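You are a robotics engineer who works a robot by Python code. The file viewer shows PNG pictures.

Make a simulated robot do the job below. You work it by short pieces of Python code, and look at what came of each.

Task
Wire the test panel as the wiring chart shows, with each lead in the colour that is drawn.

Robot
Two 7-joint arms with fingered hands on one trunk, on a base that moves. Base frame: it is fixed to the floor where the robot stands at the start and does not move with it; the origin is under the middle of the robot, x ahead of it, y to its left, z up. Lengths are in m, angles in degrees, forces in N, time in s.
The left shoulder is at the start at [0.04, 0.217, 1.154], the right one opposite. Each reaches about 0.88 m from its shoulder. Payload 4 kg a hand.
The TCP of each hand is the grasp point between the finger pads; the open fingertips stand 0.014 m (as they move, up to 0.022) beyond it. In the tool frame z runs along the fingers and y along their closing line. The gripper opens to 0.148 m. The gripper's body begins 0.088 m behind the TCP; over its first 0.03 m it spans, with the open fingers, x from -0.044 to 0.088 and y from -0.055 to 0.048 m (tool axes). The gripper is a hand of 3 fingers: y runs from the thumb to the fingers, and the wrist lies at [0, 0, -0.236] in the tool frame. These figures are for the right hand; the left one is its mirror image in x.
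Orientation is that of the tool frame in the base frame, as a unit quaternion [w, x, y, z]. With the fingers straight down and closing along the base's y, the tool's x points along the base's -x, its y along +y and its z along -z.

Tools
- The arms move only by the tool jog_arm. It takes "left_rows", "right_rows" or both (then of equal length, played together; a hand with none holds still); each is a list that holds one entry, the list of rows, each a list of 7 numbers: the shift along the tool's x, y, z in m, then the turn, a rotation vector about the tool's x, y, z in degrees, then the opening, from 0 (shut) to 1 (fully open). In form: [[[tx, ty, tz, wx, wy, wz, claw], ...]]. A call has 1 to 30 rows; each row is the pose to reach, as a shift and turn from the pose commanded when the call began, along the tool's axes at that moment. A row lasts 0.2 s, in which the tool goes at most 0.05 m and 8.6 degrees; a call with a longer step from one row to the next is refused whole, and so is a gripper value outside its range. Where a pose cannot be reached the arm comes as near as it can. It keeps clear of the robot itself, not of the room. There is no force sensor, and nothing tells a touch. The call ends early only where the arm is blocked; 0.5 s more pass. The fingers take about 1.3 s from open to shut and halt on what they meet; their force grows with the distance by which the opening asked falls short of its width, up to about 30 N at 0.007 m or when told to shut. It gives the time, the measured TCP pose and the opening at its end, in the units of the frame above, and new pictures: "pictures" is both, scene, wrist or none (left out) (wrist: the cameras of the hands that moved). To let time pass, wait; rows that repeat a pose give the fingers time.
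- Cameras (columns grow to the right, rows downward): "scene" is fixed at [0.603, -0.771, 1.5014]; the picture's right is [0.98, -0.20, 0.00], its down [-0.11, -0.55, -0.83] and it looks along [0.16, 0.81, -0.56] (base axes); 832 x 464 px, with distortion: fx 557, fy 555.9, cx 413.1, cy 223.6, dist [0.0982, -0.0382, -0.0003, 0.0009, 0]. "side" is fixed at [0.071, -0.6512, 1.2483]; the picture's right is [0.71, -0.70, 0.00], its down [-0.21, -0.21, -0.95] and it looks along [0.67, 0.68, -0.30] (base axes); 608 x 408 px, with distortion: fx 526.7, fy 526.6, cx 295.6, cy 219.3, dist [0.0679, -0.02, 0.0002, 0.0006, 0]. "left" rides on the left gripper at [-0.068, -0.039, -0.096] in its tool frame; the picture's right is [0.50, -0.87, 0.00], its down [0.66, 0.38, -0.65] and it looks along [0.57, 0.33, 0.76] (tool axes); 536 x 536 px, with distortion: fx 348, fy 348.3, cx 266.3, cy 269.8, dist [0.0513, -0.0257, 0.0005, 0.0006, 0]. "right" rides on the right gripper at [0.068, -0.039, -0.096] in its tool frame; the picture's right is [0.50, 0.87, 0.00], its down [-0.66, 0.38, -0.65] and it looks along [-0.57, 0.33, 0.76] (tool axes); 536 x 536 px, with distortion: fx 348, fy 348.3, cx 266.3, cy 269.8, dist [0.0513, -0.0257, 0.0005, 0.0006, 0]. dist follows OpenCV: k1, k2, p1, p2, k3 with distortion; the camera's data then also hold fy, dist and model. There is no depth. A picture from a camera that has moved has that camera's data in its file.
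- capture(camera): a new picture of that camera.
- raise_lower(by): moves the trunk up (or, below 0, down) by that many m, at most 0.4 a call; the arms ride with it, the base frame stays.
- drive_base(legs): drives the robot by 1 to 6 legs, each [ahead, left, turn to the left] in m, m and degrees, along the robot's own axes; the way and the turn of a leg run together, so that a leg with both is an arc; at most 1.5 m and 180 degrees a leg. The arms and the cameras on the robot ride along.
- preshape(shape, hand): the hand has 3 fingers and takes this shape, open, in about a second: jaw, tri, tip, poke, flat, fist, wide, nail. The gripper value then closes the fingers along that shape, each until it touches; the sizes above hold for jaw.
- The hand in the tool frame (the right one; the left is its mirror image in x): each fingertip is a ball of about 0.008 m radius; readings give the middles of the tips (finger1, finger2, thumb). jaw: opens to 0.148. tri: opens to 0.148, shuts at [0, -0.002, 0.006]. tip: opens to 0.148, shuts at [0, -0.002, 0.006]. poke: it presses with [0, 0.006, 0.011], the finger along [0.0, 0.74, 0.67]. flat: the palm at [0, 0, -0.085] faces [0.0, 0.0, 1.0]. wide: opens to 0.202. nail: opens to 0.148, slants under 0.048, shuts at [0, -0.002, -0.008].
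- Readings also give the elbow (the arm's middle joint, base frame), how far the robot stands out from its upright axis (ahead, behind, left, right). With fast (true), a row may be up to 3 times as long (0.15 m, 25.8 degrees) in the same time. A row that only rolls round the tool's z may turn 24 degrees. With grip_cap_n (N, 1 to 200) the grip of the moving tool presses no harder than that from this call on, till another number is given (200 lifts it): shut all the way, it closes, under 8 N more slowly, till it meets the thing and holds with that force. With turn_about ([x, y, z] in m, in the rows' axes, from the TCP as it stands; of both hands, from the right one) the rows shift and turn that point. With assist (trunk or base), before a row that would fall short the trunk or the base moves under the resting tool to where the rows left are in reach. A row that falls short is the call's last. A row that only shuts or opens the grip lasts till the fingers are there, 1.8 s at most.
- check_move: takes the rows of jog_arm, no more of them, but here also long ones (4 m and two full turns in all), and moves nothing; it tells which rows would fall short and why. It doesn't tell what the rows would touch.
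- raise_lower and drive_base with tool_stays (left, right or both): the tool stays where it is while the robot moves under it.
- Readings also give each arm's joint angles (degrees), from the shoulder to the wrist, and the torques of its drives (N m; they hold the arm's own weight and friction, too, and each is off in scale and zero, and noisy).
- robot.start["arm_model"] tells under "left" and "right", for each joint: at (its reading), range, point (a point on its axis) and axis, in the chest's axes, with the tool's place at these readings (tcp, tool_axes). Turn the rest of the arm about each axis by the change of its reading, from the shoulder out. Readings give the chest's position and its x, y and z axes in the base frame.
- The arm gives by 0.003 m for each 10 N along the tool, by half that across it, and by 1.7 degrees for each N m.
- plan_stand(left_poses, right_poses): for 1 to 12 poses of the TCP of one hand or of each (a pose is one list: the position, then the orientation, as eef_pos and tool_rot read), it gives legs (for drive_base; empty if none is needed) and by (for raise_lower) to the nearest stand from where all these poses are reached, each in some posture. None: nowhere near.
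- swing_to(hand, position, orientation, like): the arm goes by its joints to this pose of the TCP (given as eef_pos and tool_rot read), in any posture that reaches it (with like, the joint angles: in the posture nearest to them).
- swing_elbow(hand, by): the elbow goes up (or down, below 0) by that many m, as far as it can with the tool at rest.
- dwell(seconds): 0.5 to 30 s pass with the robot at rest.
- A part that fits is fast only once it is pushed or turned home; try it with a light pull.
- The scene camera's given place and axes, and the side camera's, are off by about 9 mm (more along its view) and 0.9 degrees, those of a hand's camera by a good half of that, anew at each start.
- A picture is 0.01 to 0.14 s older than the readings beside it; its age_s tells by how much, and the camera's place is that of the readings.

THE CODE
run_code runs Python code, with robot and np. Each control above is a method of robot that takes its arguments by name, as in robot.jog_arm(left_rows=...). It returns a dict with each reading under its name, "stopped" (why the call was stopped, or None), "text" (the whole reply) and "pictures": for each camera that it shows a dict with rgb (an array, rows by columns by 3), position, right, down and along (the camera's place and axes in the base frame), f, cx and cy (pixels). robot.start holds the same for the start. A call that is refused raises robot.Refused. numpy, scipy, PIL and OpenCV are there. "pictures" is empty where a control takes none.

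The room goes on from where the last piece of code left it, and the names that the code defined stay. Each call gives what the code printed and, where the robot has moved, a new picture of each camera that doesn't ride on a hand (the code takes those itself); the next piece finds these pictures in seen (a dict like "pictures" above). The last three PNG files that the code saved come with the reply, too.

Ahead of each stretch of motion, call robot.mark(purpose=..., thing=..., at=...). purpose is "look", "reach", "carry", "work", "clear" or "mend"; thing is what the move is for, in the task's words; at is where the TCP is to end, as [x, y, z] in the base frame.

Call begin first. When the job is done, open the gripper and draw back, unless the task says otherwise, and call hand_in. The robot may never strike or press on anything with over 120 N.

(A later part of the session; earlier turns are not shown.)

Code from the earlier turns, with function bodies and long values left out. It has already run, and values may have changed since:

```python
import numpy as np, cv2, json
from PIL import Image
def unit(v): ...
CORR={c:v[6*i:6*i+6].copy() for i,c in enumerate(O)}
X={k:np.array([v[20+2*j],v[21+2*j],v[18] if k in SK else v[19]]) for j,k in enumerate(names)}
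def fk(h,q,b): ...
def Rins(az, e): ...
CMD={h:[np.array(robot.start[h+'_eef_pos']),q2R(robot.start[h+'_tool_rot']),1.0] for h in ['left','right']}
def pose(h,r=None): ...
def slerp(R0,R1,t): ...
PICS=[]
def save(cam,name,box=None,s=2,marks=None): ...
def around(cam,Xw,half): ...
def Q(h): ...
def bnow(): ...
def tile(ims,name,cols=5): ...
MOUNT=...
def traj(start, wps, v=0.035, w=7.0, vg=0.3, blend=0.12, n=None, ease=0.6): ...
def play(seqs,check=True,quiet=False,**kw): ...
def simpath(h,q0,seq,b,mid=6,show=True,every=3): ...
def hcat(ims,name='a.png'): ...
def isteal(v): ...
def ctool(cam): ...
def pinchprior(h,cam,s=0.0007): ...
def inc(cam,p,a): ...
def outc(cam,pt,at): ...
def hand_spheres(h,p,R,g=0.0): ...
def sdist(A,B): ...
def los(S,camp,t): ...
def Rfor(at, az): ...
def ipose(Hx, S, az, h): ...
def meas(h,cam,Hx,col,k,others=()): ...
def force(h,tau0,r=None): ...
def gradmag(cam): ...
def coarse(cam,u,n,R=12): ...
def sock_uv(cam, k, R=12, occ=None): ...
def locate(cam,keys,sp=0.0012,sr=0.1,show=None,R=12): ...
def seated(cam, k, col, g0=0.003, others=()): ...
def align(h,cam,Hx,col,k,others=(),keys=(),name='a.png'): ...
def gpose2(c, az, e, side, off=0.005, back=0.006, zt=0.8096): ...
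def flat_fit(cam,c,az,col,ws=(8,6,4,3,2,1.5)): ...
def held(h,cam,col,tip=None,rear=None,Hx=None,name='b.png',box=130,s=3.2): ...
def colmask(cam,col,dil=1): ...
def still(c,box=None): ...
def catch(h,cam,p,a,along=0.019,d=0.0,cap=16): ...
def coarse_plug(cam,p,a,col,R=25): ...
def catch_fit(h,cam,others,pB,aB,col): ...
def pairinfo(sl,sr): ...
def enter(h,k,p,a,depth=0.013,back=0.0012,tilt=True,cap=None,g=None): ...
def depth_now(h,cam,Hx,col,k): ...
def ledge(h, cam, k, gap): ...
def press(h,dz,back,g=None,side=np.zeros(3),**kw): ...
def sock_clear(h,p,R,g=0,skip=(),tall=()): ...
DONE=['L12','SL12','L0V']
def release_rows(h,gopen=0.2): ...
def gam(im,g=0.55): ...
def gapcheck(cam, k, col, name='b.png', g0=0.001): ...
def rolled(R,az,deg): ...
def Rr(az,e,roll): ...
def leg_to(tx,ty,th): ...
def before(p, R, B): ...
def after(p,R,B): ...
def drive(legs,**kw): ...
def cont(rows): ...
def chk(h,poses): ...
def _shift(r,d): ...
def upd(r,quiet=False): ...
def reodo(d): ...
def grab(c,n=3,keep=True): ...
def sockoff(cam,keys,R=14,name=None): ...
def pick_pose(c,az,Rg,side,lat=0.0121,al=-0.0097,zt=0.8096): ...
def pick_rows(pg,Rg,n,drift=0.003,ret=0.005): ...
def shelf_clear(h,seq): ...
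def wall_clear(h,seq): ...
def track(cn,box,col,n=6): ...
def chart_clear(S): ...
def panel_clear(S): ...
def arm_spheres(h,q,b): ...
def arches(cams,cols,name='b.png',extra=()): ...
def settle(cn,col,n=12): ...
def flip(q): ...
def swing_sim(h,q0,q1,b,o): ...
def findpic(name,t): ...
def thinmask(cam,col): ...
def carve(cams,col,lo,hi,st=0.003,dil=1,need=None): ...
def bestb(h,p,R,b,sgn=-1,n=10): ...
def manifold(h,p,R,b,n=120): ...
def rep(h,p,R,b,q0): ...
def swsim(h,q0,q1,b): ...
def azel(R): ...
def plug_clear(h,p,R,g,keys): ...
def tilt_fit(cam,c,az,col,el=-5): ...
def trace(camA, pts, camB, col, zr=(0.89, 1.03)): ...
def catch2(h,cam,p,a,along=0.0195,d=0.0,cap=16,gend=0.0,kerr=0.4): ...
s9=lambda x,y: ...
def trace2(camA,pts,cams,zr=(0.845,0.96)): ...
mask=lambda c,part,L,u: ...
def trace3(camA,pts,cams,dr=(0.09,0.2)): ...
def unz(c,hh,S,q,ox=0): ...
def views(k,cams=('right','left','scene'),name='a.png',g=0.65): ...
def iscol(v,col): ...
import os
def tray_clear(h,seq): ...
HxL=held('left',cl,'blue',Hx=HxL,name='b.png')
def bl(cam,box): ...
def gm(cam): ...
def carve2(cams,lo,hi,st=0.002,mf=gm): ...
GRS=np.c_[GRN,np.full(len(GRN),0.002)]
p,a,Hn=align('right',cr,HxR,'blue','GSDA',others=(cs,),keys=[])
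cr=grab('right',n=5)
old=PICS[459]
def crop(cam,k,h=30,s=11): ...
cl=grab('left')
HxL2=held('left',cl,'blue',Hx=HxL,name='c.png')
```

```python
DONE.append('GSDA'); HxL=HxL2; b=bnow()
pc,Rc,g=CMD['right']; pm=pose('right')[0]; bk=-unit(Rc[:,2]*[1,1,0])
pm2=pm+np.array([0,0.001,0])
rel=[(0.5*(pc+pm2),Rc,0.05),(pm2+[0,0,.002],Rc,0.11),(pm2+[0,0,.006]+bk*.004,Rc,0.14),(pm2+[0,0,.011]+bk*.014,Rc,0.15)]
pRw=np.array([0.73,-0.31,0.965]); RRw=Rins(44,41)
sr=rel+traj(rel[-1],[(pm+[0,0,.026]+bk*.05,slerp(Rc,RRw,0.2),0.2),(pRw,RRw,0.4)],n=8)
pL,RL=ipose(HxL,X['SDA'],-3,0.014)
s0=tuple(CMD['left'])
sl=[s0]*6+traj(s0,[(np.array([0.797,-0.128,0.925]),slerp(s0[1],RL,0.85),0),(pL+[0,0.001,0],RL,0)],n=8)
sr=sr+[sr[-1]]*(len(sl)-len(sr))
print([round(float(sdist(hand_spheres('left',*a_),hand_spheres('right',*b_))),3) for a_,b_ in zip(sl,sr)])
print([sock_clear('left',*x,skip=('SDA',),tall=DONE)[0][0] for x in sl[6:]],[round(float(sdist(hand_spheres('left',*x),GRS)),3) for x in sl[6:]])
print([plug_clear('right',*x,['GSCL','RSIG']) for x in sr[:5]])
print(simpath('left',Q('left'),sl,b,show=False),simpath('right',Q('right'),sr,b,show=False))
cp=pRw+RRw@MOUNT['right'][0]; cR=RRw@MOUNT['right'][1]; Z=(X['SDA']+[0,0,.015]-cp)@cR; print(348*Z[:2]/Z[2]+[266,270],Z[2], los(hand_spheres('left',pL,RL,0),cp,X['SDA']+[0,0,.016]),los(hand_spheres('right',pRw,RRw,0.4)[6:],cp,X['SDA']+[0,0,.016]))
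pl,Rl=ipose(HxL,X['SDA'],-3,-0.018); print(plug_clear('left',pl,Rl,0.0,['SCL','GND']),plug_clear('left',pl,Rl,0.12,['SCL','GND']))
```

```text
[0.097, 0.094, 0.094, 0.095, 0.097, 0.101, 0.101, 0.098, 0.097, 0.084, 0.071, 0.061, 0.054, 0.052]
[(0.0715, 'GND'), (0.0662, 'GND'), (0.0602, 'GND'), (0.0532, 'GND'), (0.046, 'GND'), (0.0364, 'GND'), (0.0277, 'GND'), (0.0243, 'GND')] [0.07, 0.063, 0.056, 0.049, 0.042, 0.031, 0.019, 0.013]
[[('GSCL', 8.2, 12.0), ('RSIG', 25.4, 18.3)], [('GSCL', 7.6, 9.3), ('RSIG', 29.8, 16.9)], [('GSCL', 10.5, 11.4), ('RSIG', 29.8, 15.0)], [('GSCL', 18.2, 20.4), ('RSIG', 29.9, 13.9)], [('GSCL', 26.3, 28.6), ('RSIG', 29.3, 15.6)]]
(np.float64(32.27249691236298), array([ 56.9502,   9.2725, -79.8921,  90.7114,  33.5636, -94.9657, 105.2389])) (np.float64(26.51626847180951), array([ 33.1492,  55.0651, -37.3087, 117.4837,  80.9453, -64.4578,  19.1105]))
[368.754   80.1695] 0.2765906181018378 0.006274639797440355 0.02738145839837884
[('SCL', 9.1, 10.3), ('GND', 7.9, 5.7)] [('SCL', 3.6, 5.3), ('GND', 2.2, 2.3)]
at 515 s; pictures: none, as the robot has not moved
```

```python
robot.mark(purpose='clear',thing='blue plug in gyro SDA socket',at=[float(v) for v in sr[5][0]])
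play({'right':sr[:6]},check=False,quiet=True)
robot.mark(purpose='carry',thing='blue lead, plug to controller SDA socket',at=[float(v) for v in pL])
play({'left':sl[6:],'right':sr[6:]})
```

```text
left t 519.7 p [ 0.8313 -0.135   0.9119] err mm [ 0.  -3.8 -0. ] deg 0.25 gap 0.0162 q [ 59.   9. -83.  92.  36. -97. 109.] elb [np.float64(0.5594738025972597), np.float64(0.14486338586029773), np.float64(1.0568)]
   tips [[-0.0091, 0.002, 0.0032], [0.0094, 0.0006, 0.0036], [-0.0001, -0.0054, 0.0008]] tau [11.85, -2.67, 7.3, 2.66, -1.02, -0.2, 0.12]
right t 519.7 p [ 0.7313 -0.3133  0.9657] err mm [ 1.3 -3.3  0.7] deg 0.39 gap 0.0592 q [ 32.  56. -35. 119.  81. -65.  20.] elb [np.float64(0.38747380259725966), np.float64(-0.6096366141397023), np.float64(1.0617)]
   tips [[0.0314, 0.0185, 0.0055], [-0.0319, 0.0187, 0.0057], [0.0007, -0.0376, 0.0068]] tau [12.45, 7.62, 7.6, 1.26, -0.05, 0.5, 0.06]
at 520 s; pictures: scene, side
```

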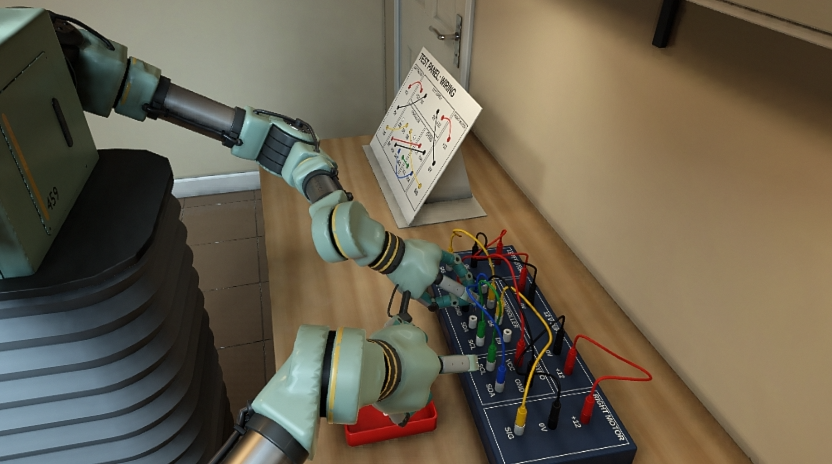

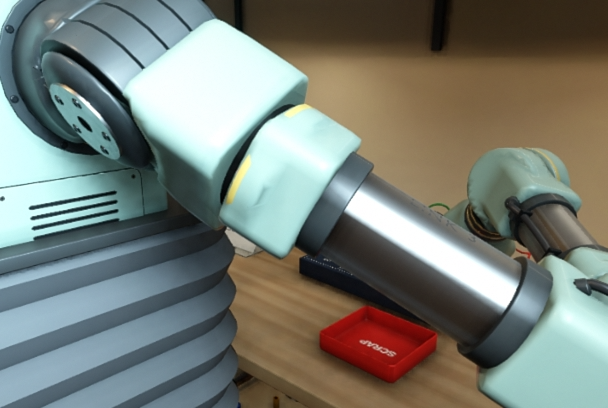

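```python
cs=grab('scene'); cl=grab('left'); cr=grab('right')
locate(cr,['SDA','D9'])
hcat([gam(save(cl,None,s=1.3),0.7),gam(save(cr,None,s=1.3),0.7)],'c.png')
p,a,Hn=align('left',cl,HxL,'blue','SDA',others=(cr,),keys=['D9'])
```

```text
locate [ 0.5 -0.   0.1] [0.   0.01 0.01] res [ 0.   0.1  0.  -0.6]
locate [-1.5 -1.1  0.3] [ 0.01 -0.02 -0.01] res [-0.1 -0.1  0.1  0.1]
own  tip [-0.6 -3.3 15.4] axis [-0.011 -0.035 -0.999]
  n [86, 54] sd mm [0.61 0.37 0.26] deg [0.7 0.5] nuis [ 0.    0.   -0.1  -0.28  0.01 -0.19]
all  tip [-0.4 -3.2 15.3] axis [-0.009 -0.034 -0.999]
in hand [ -0.2 -12.8  20.4] [-0.043 -0.815  0.578] theta 55 moved [-0.3 -0.1  0.4] turned 1.9
at 520 s; pictures: c.png, a.png
```

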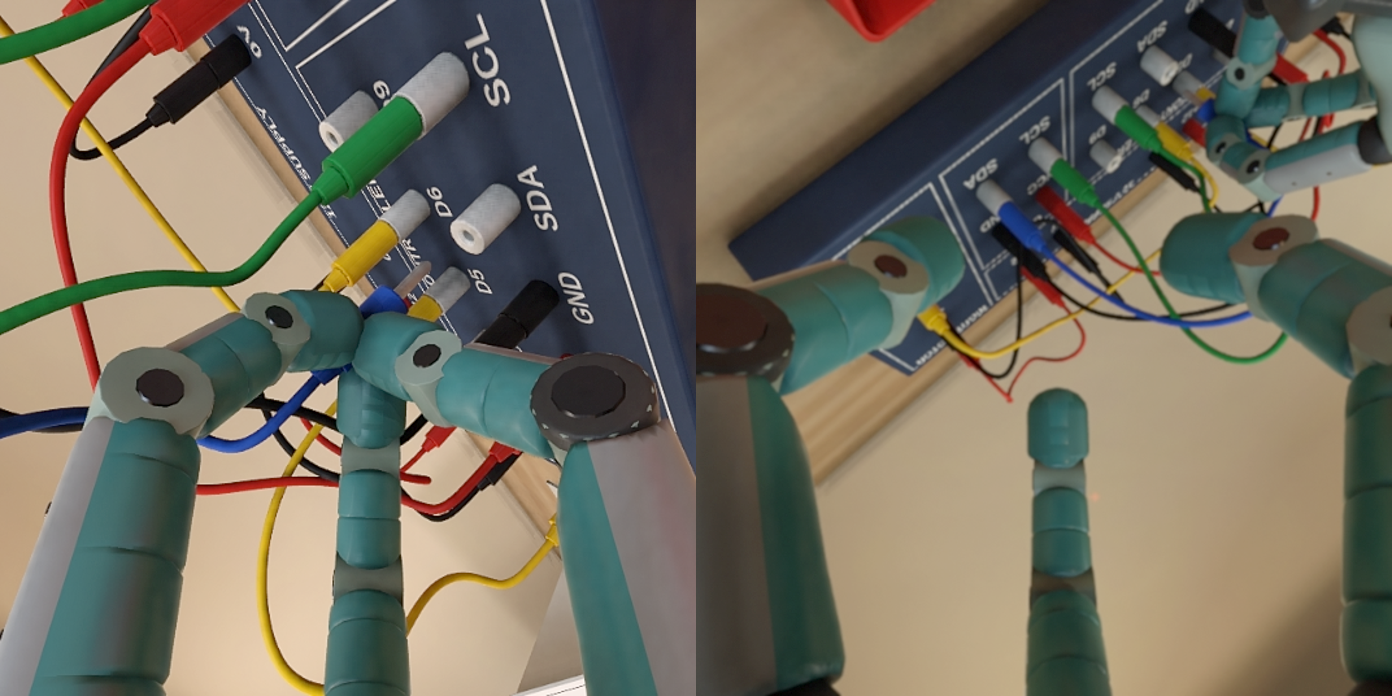

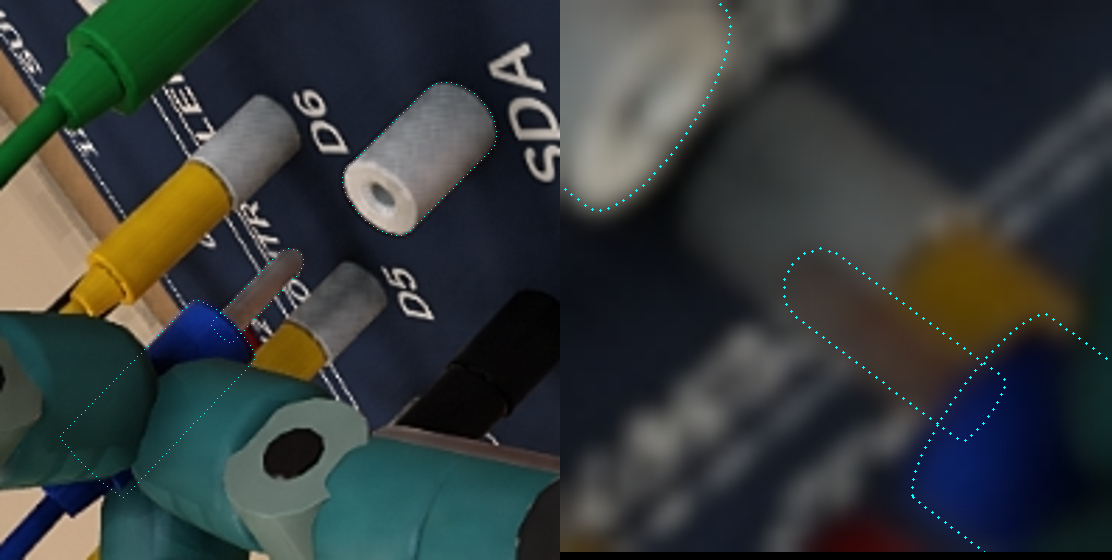

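```python
HxL=Hn; err=pose('left')[0]-CMD['left'][0]
robot.mark(purpose='work',thing='blue plug into controller SDA socket',at=[float(v) for v in CMD['left'][0]-[0,0,0.029]])
enter('left','SDA',p+0.33*err*[1,1,0],a,depth=0.0135,back=0.0008)
C=views('SDA',('left','right','scene'))
```

```text
left t 521.7 p [ 0.8297 -0.1333  0.886 ] err mm [-0.9 -3.8  2.9] deg 0.51 gap 0.0162 q [ 58.   8. -85.  89.  32. -95. 109.] elb [np.float64(0.5569738025972596), np.float64(0.14006338586029773), np.float64(1.0447)]
   tips [[-0.0091, 0.002, 0.0032], [0.01, 0.0018, 0.0036], [0.0002, -0.0062, -0.0004]] tau [8.56, -2.53, 4.59, 1.65, 0.58, 0.16, 0.14]
force [ 2.2 -0.4  6.3]
at 526 s; pictures: scene, side, a.png
```

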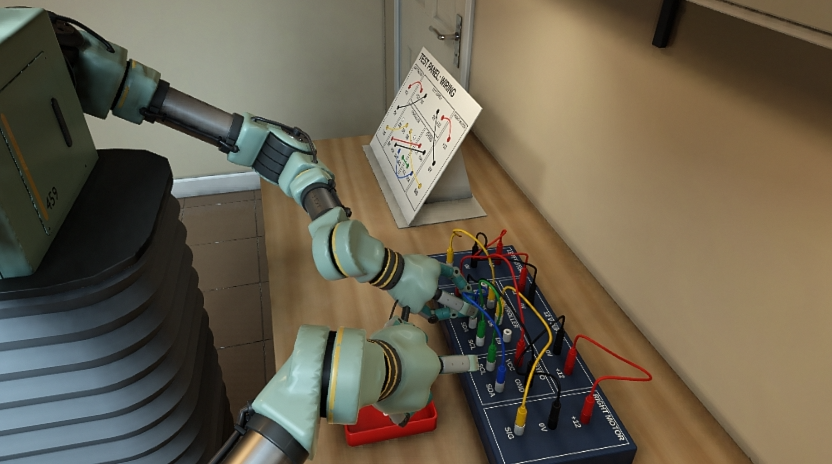

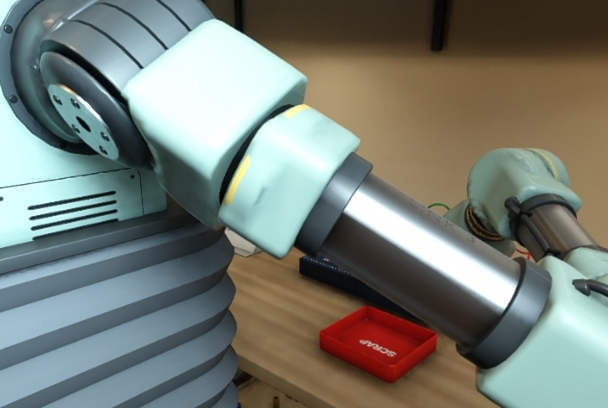

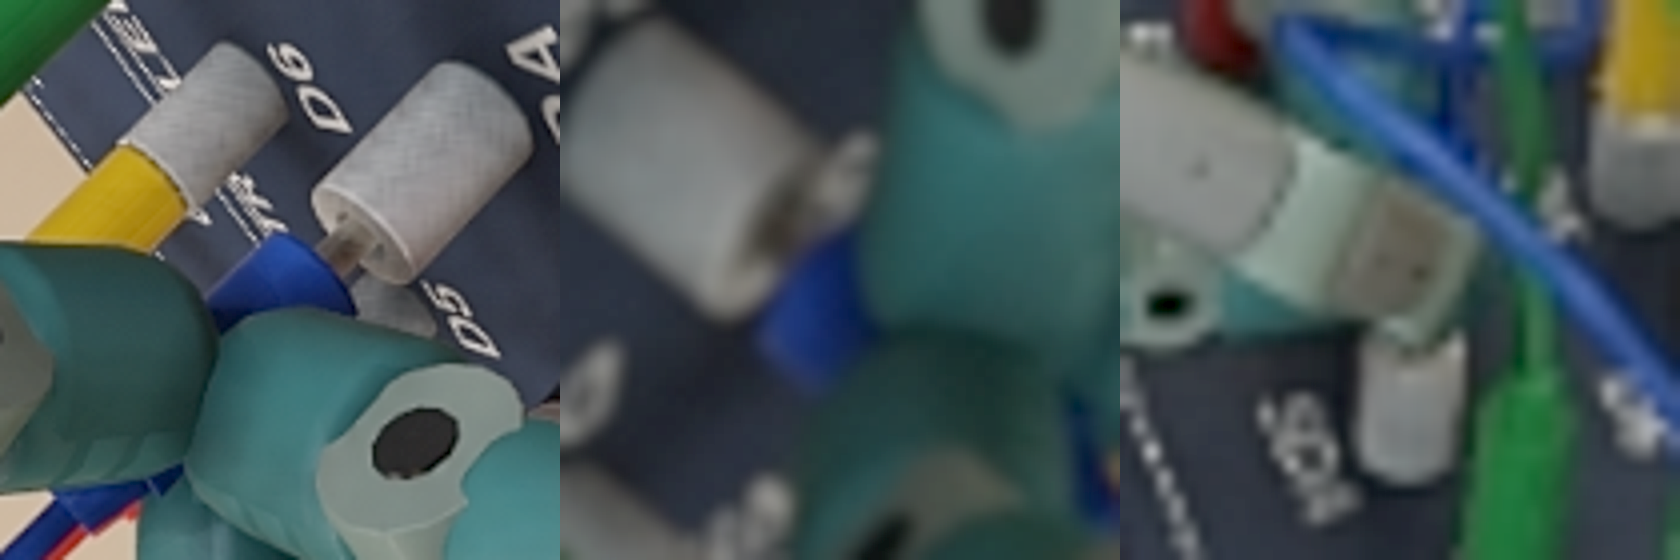

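```python
press('left',0.015,0.0005,grip_cap_n=200)
C=views('SDA',('left','right','scene'))
```

```text
left t 528.8 p [ 0.8289 -0.1335  0.878 ] err mm [-1.2 -4.   9.9] deg 0.8 gap 0.0157 q [ 57.   8. -86.  88.  30. -93. 110.] elb [np.float64(0.5545738025972596), np.float64(0.13846338586029772), np.float64(1.0396)]
   tips [[-0.0091, 0.0029, 0.0026], [0.01, 0.0018, 0.0036], [0.0004, -0.0023, -0.0024]] tau [4.76, -1.37, 1.26, 0.49, 3.37, 0.81, 0.13]
force [ 5.8 -1.3 15.7]
at 529 s; pictures: scene, side, a.png
```

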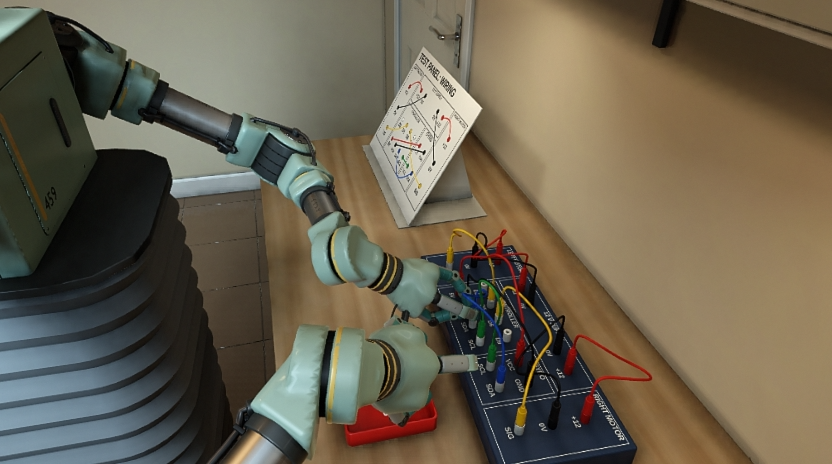

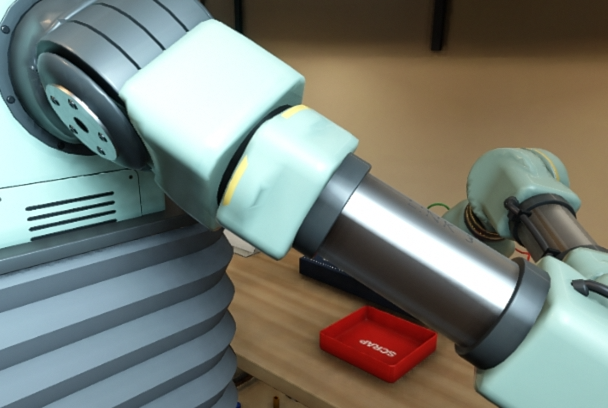

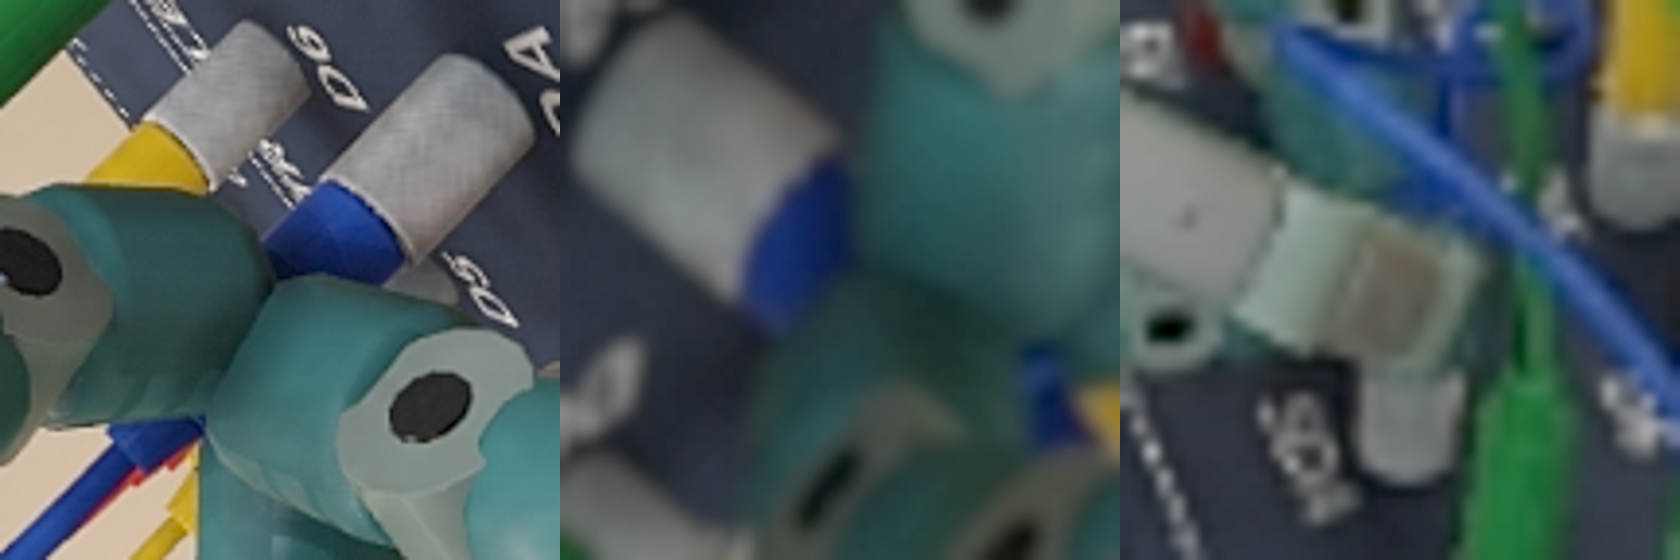

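```python
cl=grab('left',n=5); cr=grab('right',n=5); cs=grab('scene',n=5)
gapcheck(cl,'SDA','blue',name='b.png')
old=[c for c in PICS if c.name=='left' and abs(c.st['t']-486.2)<0.05][-1]; old.set(CORR['left']); cl.set(CORR['left'])
hcat([crop(cl,'SDA'),crop(old,'SCL')],'a.png')
hcat([gam(save(cl,None,s=1.2),0.7),gam(save(cr,None,box=(236,0,536,300),s=2.14),0.7),gam(save(cs,None,box=(420,250,540,400),s=4.28),0.7)],'c.png')
```

```text
SDA gap mm -1.3 lean [ 0.9 -0.9]
at 529 s; pictures: b.png, a.png, c.png
```

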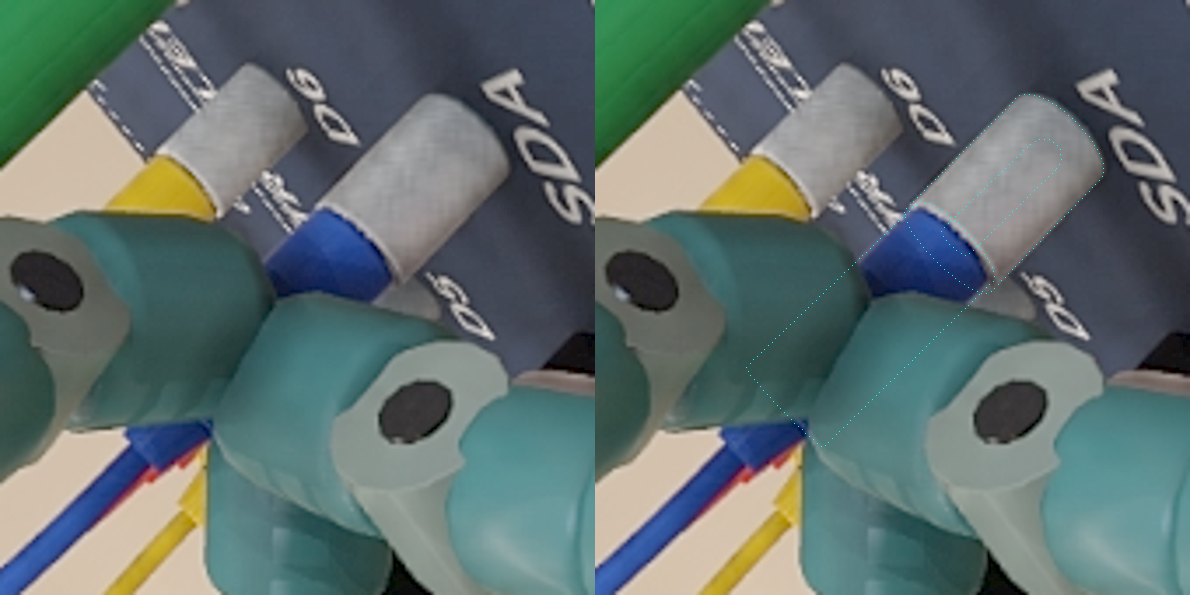

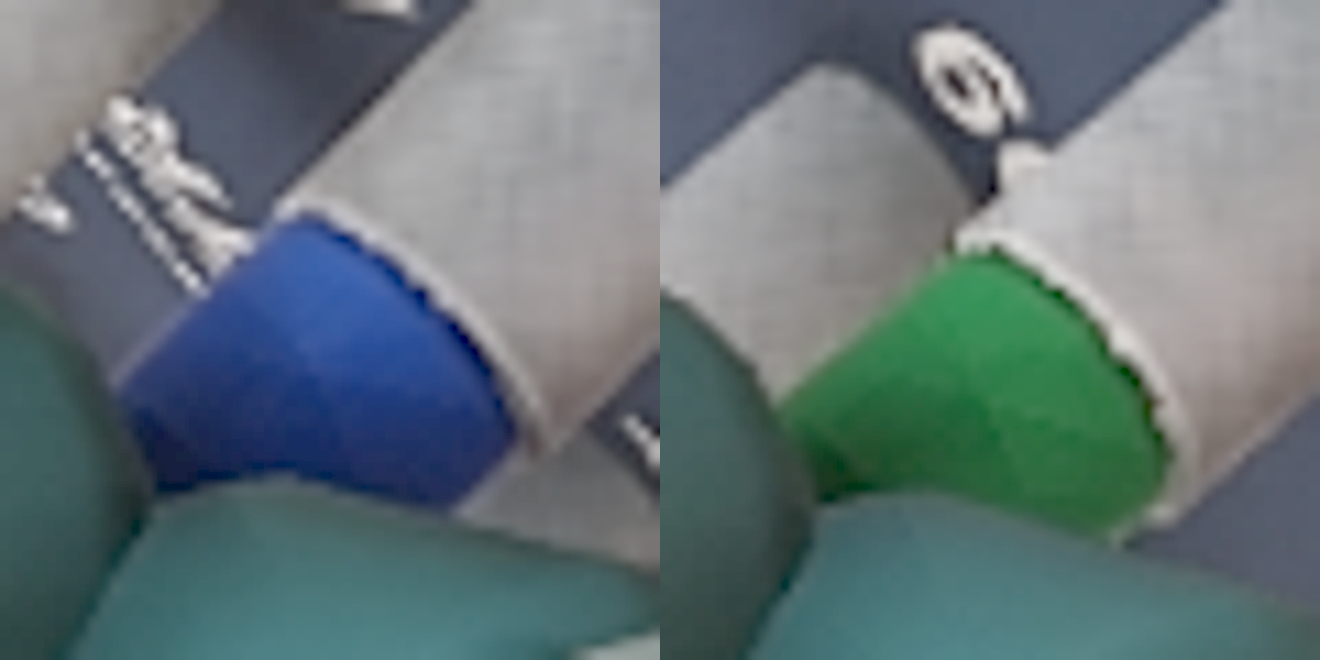

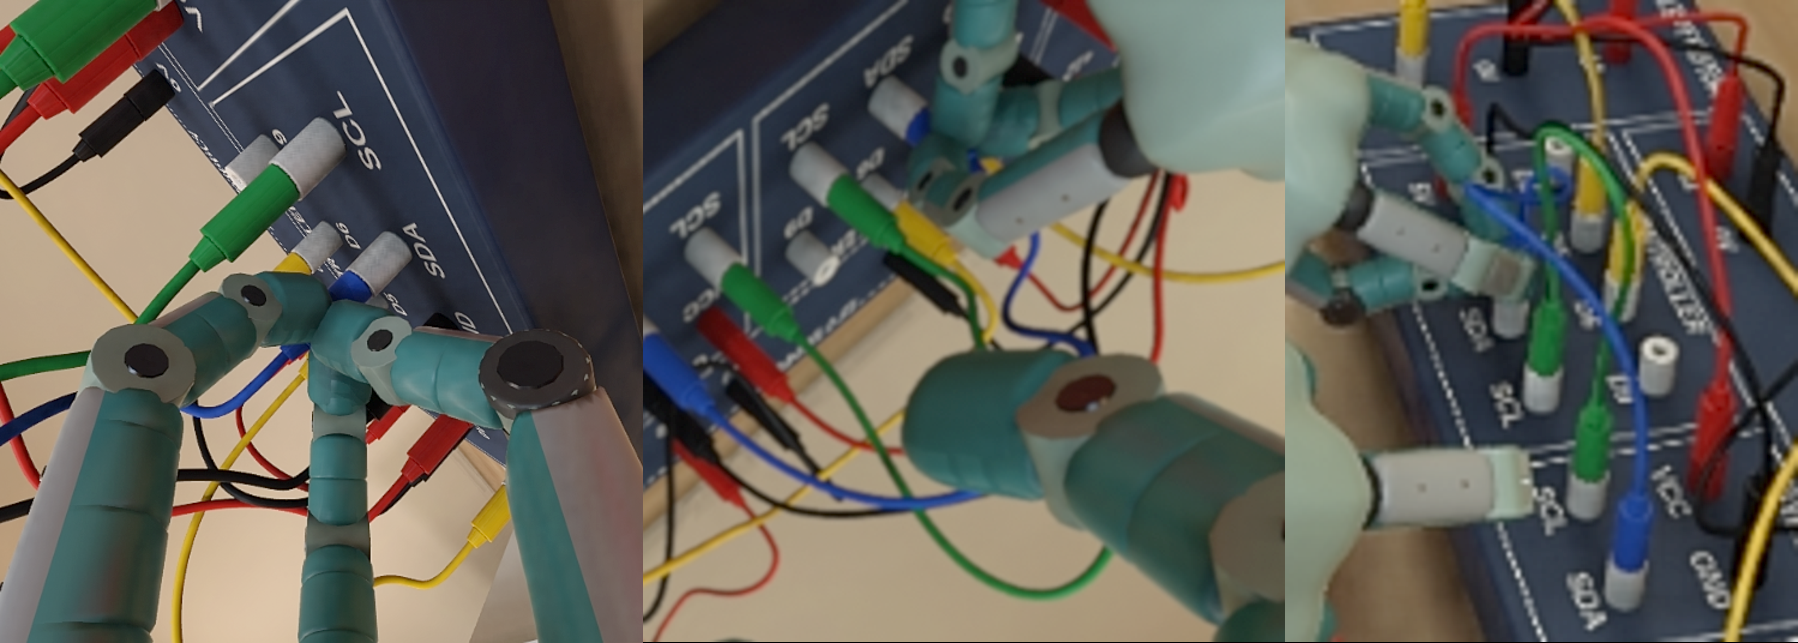

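```python
DONE.append('SDA'); b=bnow()
pc,Rc,g=CMD['left']; pm=pose('left')[0]; bk=-unit(Rc[:,2]*[1,1,0])
pm2=pm+np.array([0,0.0038,0])
rel=[(0.5*(pc+pm2),Rc,0.05),(pm2+[0,0,.002],Rc,0.10),(pm2+[0,0,.006]+bk*.004,Rc,0.13),(pm2+[0,0,.011]+bk*.014,Rc,0.13)]
pLe=np.array([0.685,-0.03,0.975]); RLe=Rins(-22,42)
sl=rel+traj(rel[-1],[(pm2+[0,0,.024]+bk*.055,slerp(Rc,RLe,0.1),0.17),(pLe,RLe,1.0)],vg=0.15,n=11)
pRe=np.array([0.675,-0.36,0.975]); RRe=Rins(38,42); s0=tuple(CMD['right'])
sr=[s0]*7+traj(s0,[(pRe,RRe,1.0)],vg=0.15,n=len(sl)-7)
print(len(sl),len(sr),[round(x[2],2) for x in sl])
print([round(float(sdist(hand_spheres('left',*a_),hand_spheres('right',*b_))),3) for a_,b_ in zip(sl,sr)])
print([plug_clear('left',*x,['SCL','GND']) for x in sl[:6]])
print([sock_clear('left',*x,skip=('SDA',),tall=DONE)[0][0][0] for x in sl[4:]],[sock_clear('right',*x,tall=DONE)[0][0][0] for x in sr[7:]])
print(simpath('left',Q('left'),sl,b,show=False),simpath('right',Q('right'),sr,b,show=False))
print('tray',min(tray_clear('left',sl)),min(tray_clear('right',sr)))
for h,pp,RR in (('left',pLe,RLe),('right',pRe,RRe)):
    cp=pp+RR@MOUNT[h][0]; cR=RR@MOUNT[h][1]; S=hand_spheres(h,pp,RR,1.0)[6:]
    print(h,{k:((348*((X[k]-cp)@cR)[:2]/((X[k]-cp)@cR)[2]+[266,270]).round().astype(int).tolist(),round(los(S,cp,X[k])*1e3)) for k in DONE})
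```

```text
15 15 [0.05, 0.1, 0.13, 0.13, 0.14, 0.16, 0.22, 0.32, 0.43, 0.55, 0.67, 0.78, 0.87, 0.95, 1.0]
[0.078, 0.073, 0.07, 0.069, 0.07, 0.075, 0.085, 0.099, 0.116, 0.128, 0.14, 0.147, 0.154, 0.159, 0.162]
[[('SCL', 7.8, 11.6), ('GND', 2.6, 5.3)], [('SCL', 7.4, 9.3), ('GND', 2.6, 3.9)], [('SCL', 9.6, 10.4), ('GND', 5.5, 4.6)], [('SCL', 16.9, 18.4), ('GND', 12.2, 12.3)], [('SCL', 24.9, 27.0), ('GND', 19.5, 20.9)], [('SCL', 39.1, 40.0), ('GND', 32.6, 32.9)]]
[0.0194, 0.0326, 0.0463, 0.0594, 0.073, 0.086, 0.102, 0.1155, 0.1231, 0.1304, 0.1358] [0.1067, 0.1104, 0.1158, 0.1227, 0.1306, 0.1384, 0.1453, 0.1499]
(np.float64(8.151104544659034), array([  56.4181,   36.9256,  -74.4305,  135.8489,   55.0211, -103.0597,   98.0994])) (np.float64(15.272525978057729), array([ 21.9914,  67.4533, -30.3103, 128.7275,  76.3006, -59.5182,  28.4553]))
tray 0.028 0.096
left {'L12': ([285, 234], 38), 'SL12': ([231, 183], 40), 'L0V': ([304, 227], 36), 'SL0V': ([206, 156], 38), 'SR12': ([99, 44], 26), 'R12': ([27, -41], 34), 'SR0V': ([130, 76], 27), 'R0V': ([9, -94], 41), 'RSIG': ([-16, -167], 50), 'D6': ([195, 105], 41), 'D5': ([226, 139], 43), 'LSIG': ([327, 218], 33), 'VCC': ([117, 20], 34), 'V5': ([272, 155], 46), 'GGND': ([80, -21], 36), 'GND': ([239, 117], 47), 'GSCL': ([113, -23], 41), 'SCL': ([165, 35], 42), 'GSDA': ([69, -73], 44), 'SDA': ([203, 77], 45)}
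right {'L12': ([475, 36], 21), 'SL12': ([421, 90], 20), 'L0V': ([494, -2], 27), 'SL0V': ([397, 111], 24), 'SR12': ([306, 191], 38), 'R12': ([254, 232], 39), 'SR0V': ([331, 170], 36), 'R0V': ([245, 218], 39), 'RSIG': ([233, 199], 39), 'D6': ([389, 88], 29), 'D5': ([417, 63], 26), 'LSIG': ([518, -51], 35), 'VCC': ([324, 146], 39), 'V5': ([461, -2], 31), 'GGND': ([295, 171], 42), 'GND': ([429, 26], 31), 'GSCL': ([324, 118], 42), 'SCL': ([365, 82], 36), 'GSDA': ([291, 147], 44), 'SDA': ([397, 54], 32)}
at 529 s; pictures: none, as the robot has not moved
```

```python
pLe=np.array([0.70,-0.015,0.975]); RLe=Rins(-20,42)
sl=rel+traj(rel[-1],[(pm2+[0,0,.024]+bk*.055,slerp(Rc,RLe,0.1),0.17),(pLe,RLe,1.0)],vg=0.15,n=11)
pRe=np.array([0.69,-0.35,0.975]); RRe=Rins(30,42)
sr=[s0]*7+traj(s0,[(pRe,RRe,1.0)],vg=0.15,n=len(sl)-7)
ml,ql=simpath('left',Q('left'),sl,b,show=False); mr,qr=simpath('right',Q('right'),sr,b,show=False)
print(ml,mr,fk('right',qr,b)[2][3],fk('left',ql,b)[2][3],min(sock_clear('left',*x,tall=DONE)[0][0][0] for x in sl[6:]))
assert min(ml,mr)>8 and fk('right',qr,b)[2][3][1]>-0.64
robot.mark(purpose='clear',thing='blue plug in controller SDA socket',at=[float(v) for v in pLe])
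play({'left':sl,'right':sr})
```

```text
10.186466689634983 13.009942135438934 [ 0.3497 -0.6363  1.0783] [0.501  0.3174 1.0809] 0.0455
left t 532.5 p [ 0.6986 -0.0181  0.9741] err mm [-1.4 -3.1 -0.9] deg 0.29 gap 0.1396 q [  60.   38.  -78.  135.   54. -102.  102.] elb [np.float64(0.5096738025972596), np.float64(0.31556338586029775), np.float64(1.0918)]
   tips [[-0.0705, 0.0399, 0.0057], [0.0715, 0.0413, 0.0052], [0.0001, -0.081, 0.0058]] tau [9.26, 2.17, 6.8, 2.12, -0.68, -0.19, 0.1]
right t 532.5 p [ 0.6895 -0.3518  0.9743] err mm [-0.5 -1.8 -0.7] deg 0.24 gap 0.1455 q [ 23.  63. -30. 132.  68. -68.  44.] elb [np.float64(0.34457380259725967), np.float64(-0.6371366141397022), np.float64(1.0864)]
   tips [[0.0708, 0.0412, 0.0058], [-0.0713, 0.041, 0.0061], [0.0008, -0.081, 0.0058]] tau [10.54, 9.98, 7.74, 0.27, -0.14, 0.22, 0.14]
at 533 s; pictures: scene, side
```

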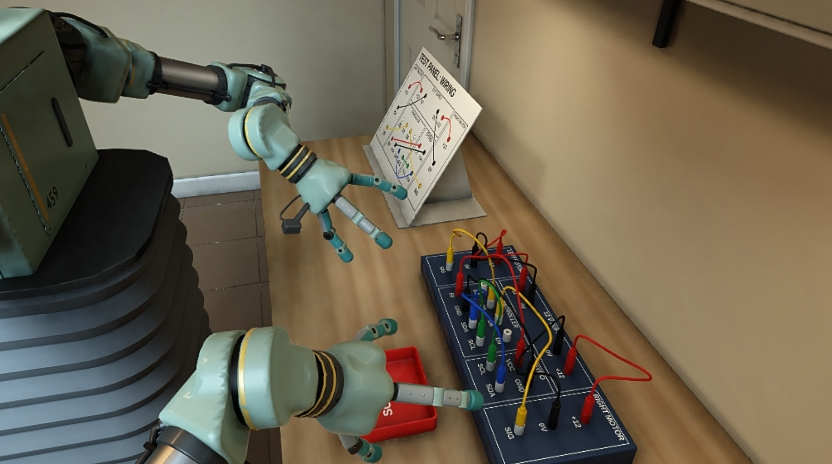

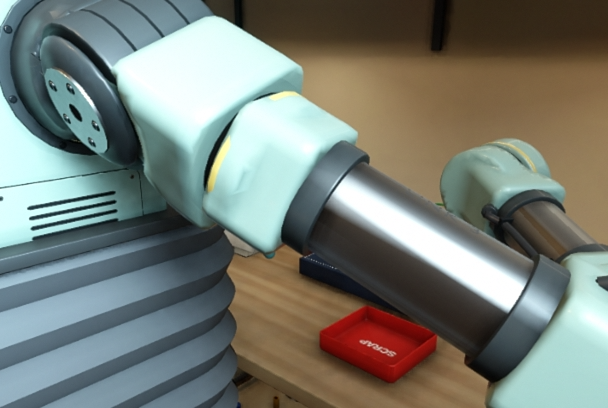

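```python
cl=grab('left',n=7); cr=grab('right',n=7); cs=grab('scene',n=7); cd=grab('side',n=5)
Image.fromarray(gam(save(cs,None,box=(400,215,680,464),s=4.6),0.75)).save('a.png')
Image.fromarray(gam(save(cl,None,box=(40,0,420,330),s=3.4),0.75)).save('b.png')
Image.fromarray(gam(save(cr,None,box=(150,0,536,300),s=3.4),0.75)).save('c.png')
```

```text
at 533 s; pictures: a.png, b.png, c.png
```

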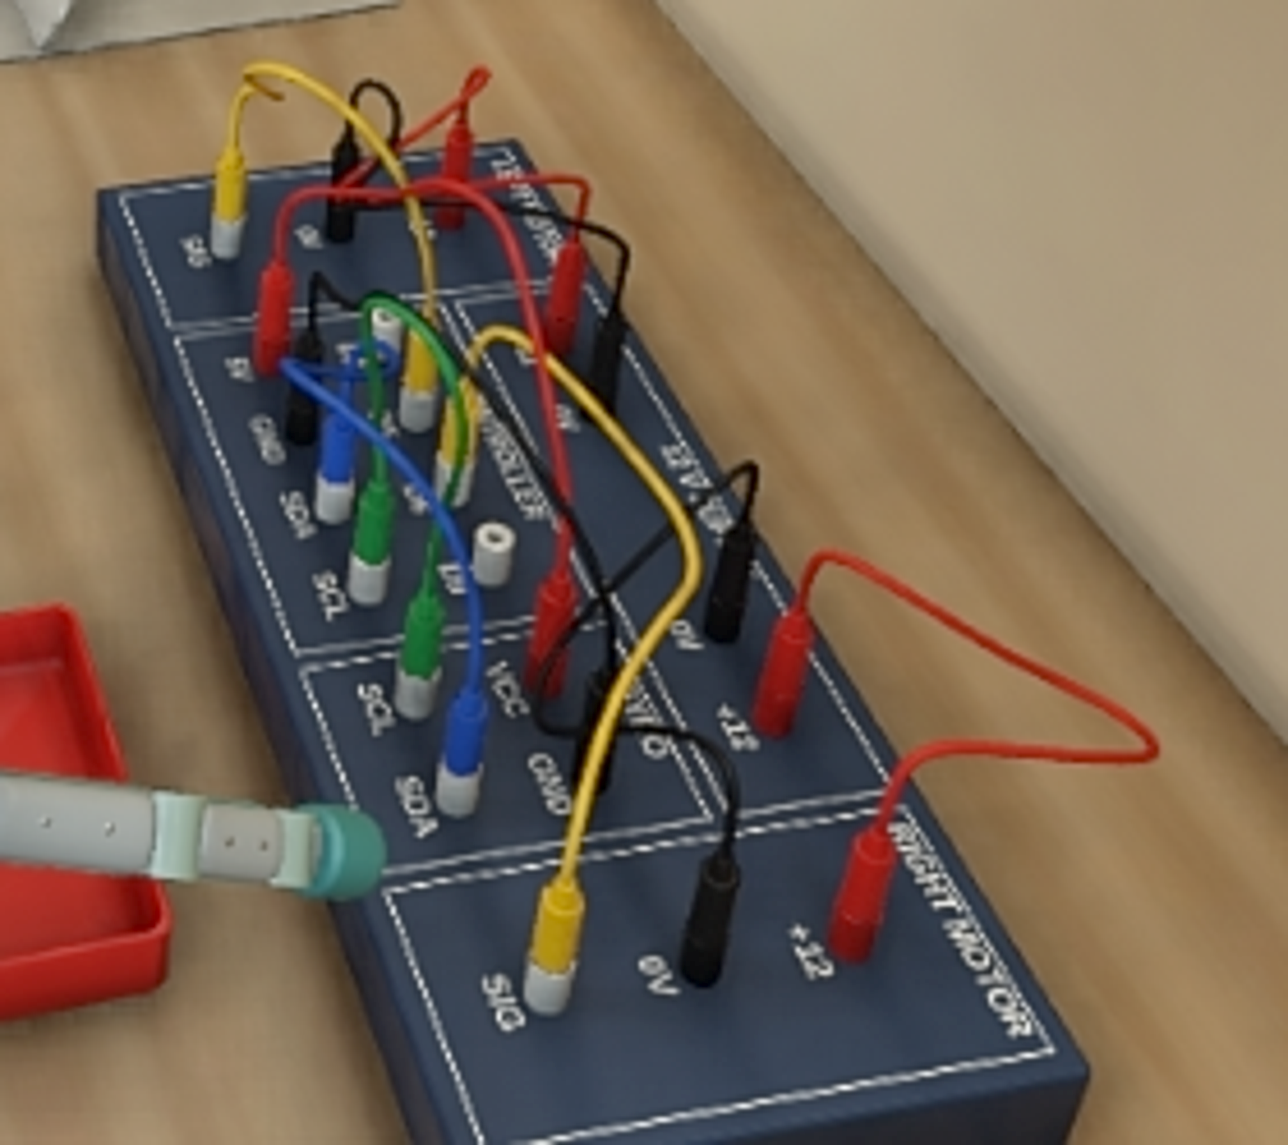

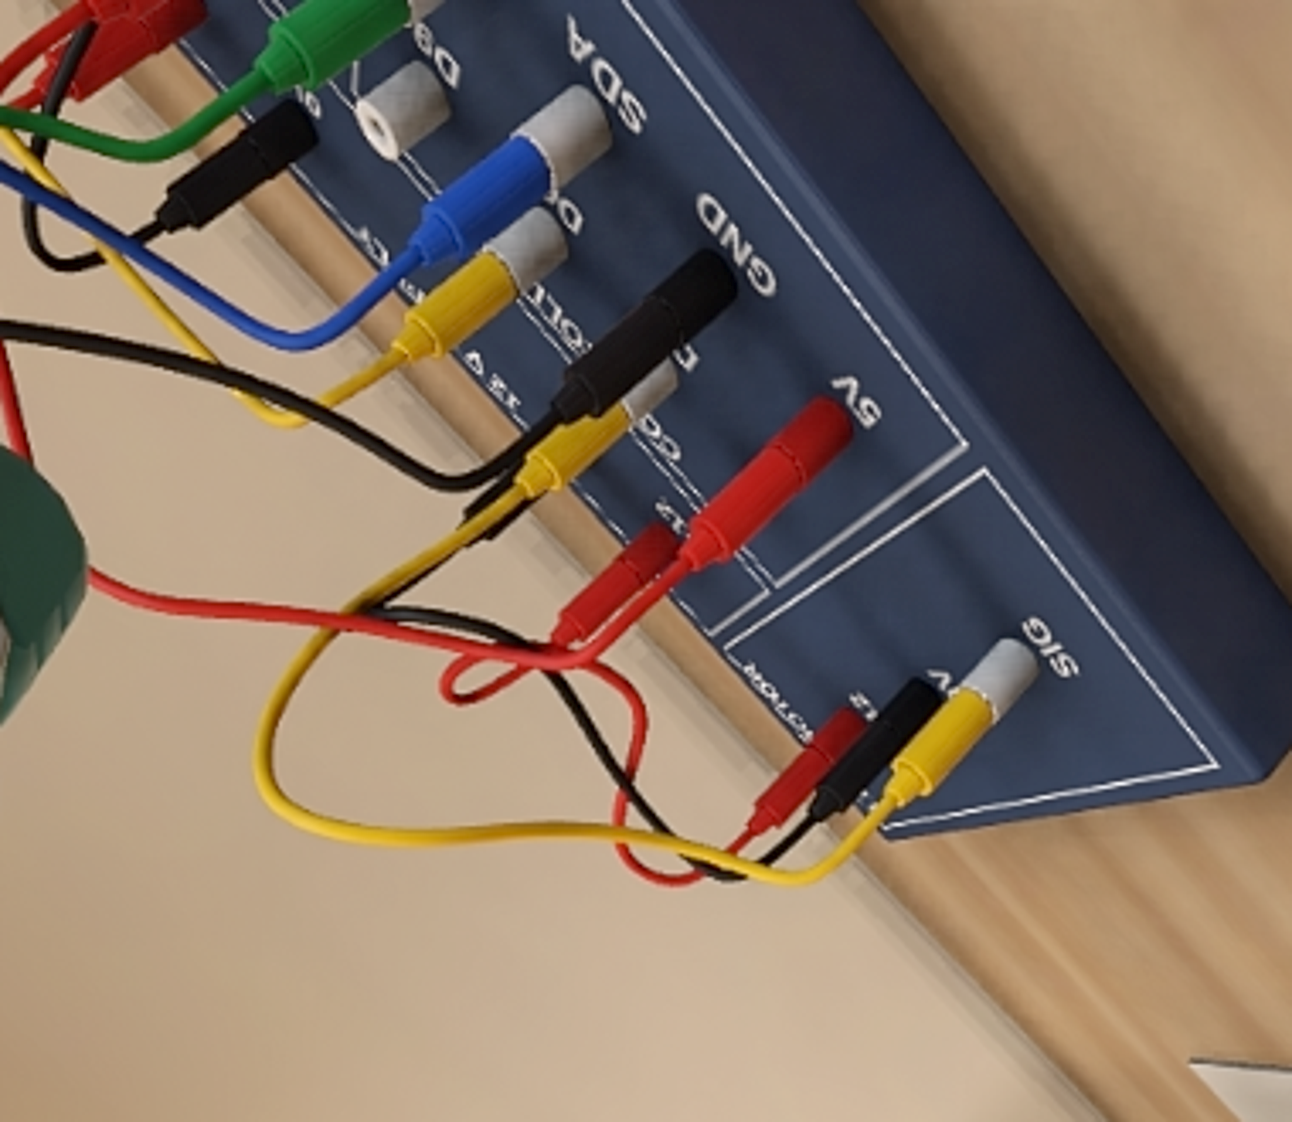

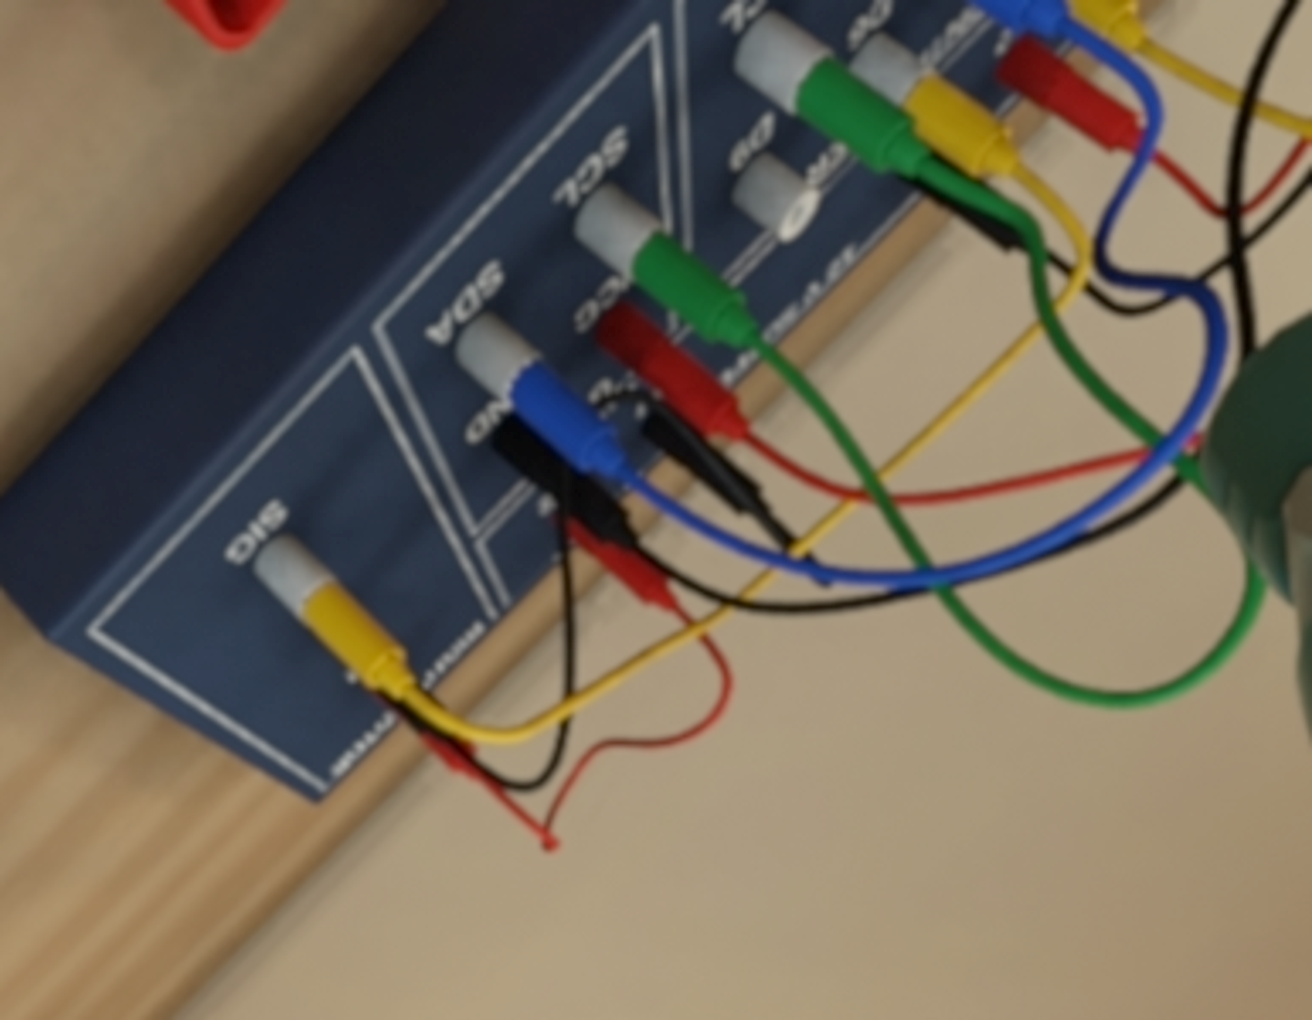

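```python
COL=dict(L12='red',SL12='red',L0V='black',SL0V='black',SR12='red',R12='red',SR0V='black',R0V='black',RSIG='yellow',D6='yellow',D5='yellow',LSIG='yellow',VCC='red',V5='red',GGND='black',GND='black',GSCL='green',SCL='green',GSDA='blue',SDA='blue')
locate(cs,['D9']); locate(cl,['D9']); locate(cr,['D9'])
pick=dict(L12=cl,SL12=cl,L0V=cl,SL0V=cs,SR12=cs,R12=cs,SR0V=cl,R0V=cs,RSIG=cr,D6=cl,D5=cl,LSIG=cl,VCC=cr,V5=cl,GGND=cr,GND=cl,GSCL=cr,SCL=cr,GSDA=cr,SDA=cl)
ims=[]
for k in DONE:
    c=pick[k]; ctr=X[k]+[0,0,.007]; half=int(0.03*c.fx/np.linalg.norm(c.p-ctr))+1; s=280/(2*half)
    im=gam(save(c,None,box=around(c,ctr,half),s=s,marks=[X[k]+[0,0,.033],X[k]-[0,0,.018]]),0.55).copy(); cv2.putText(im,k,(4,16),0,.6,(255,255,0),2); ims.append(im)
tile(ims,'a.png',cols=5)
s0=robot.start['pictures']['scene']['rgb']
hcat([np.array(Image.fromarray(s0[20:464,240:680]).resize((792,799),Image.BICUBIC)),np.array(Image.fromarray(cs.rgb[20:464,240:680].astype(np.uint8)).resize((792,799),Image.BICUBIC))],'b.png')
print([f for f in os.listdir('.') if f.endswith('.png')])
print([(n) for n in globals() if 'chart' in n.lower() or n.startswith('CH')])
```

```text
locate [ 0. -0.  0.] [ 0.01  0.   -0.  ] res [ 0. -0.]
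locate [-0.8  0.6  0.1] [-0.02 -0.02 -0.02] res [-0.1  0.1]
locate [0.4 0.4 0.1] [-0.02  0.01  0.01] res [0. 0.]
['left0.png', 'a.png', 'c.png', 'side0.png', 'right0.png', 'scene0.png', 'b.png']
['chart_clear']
at 533 s; pictures: a.png, b.png
```

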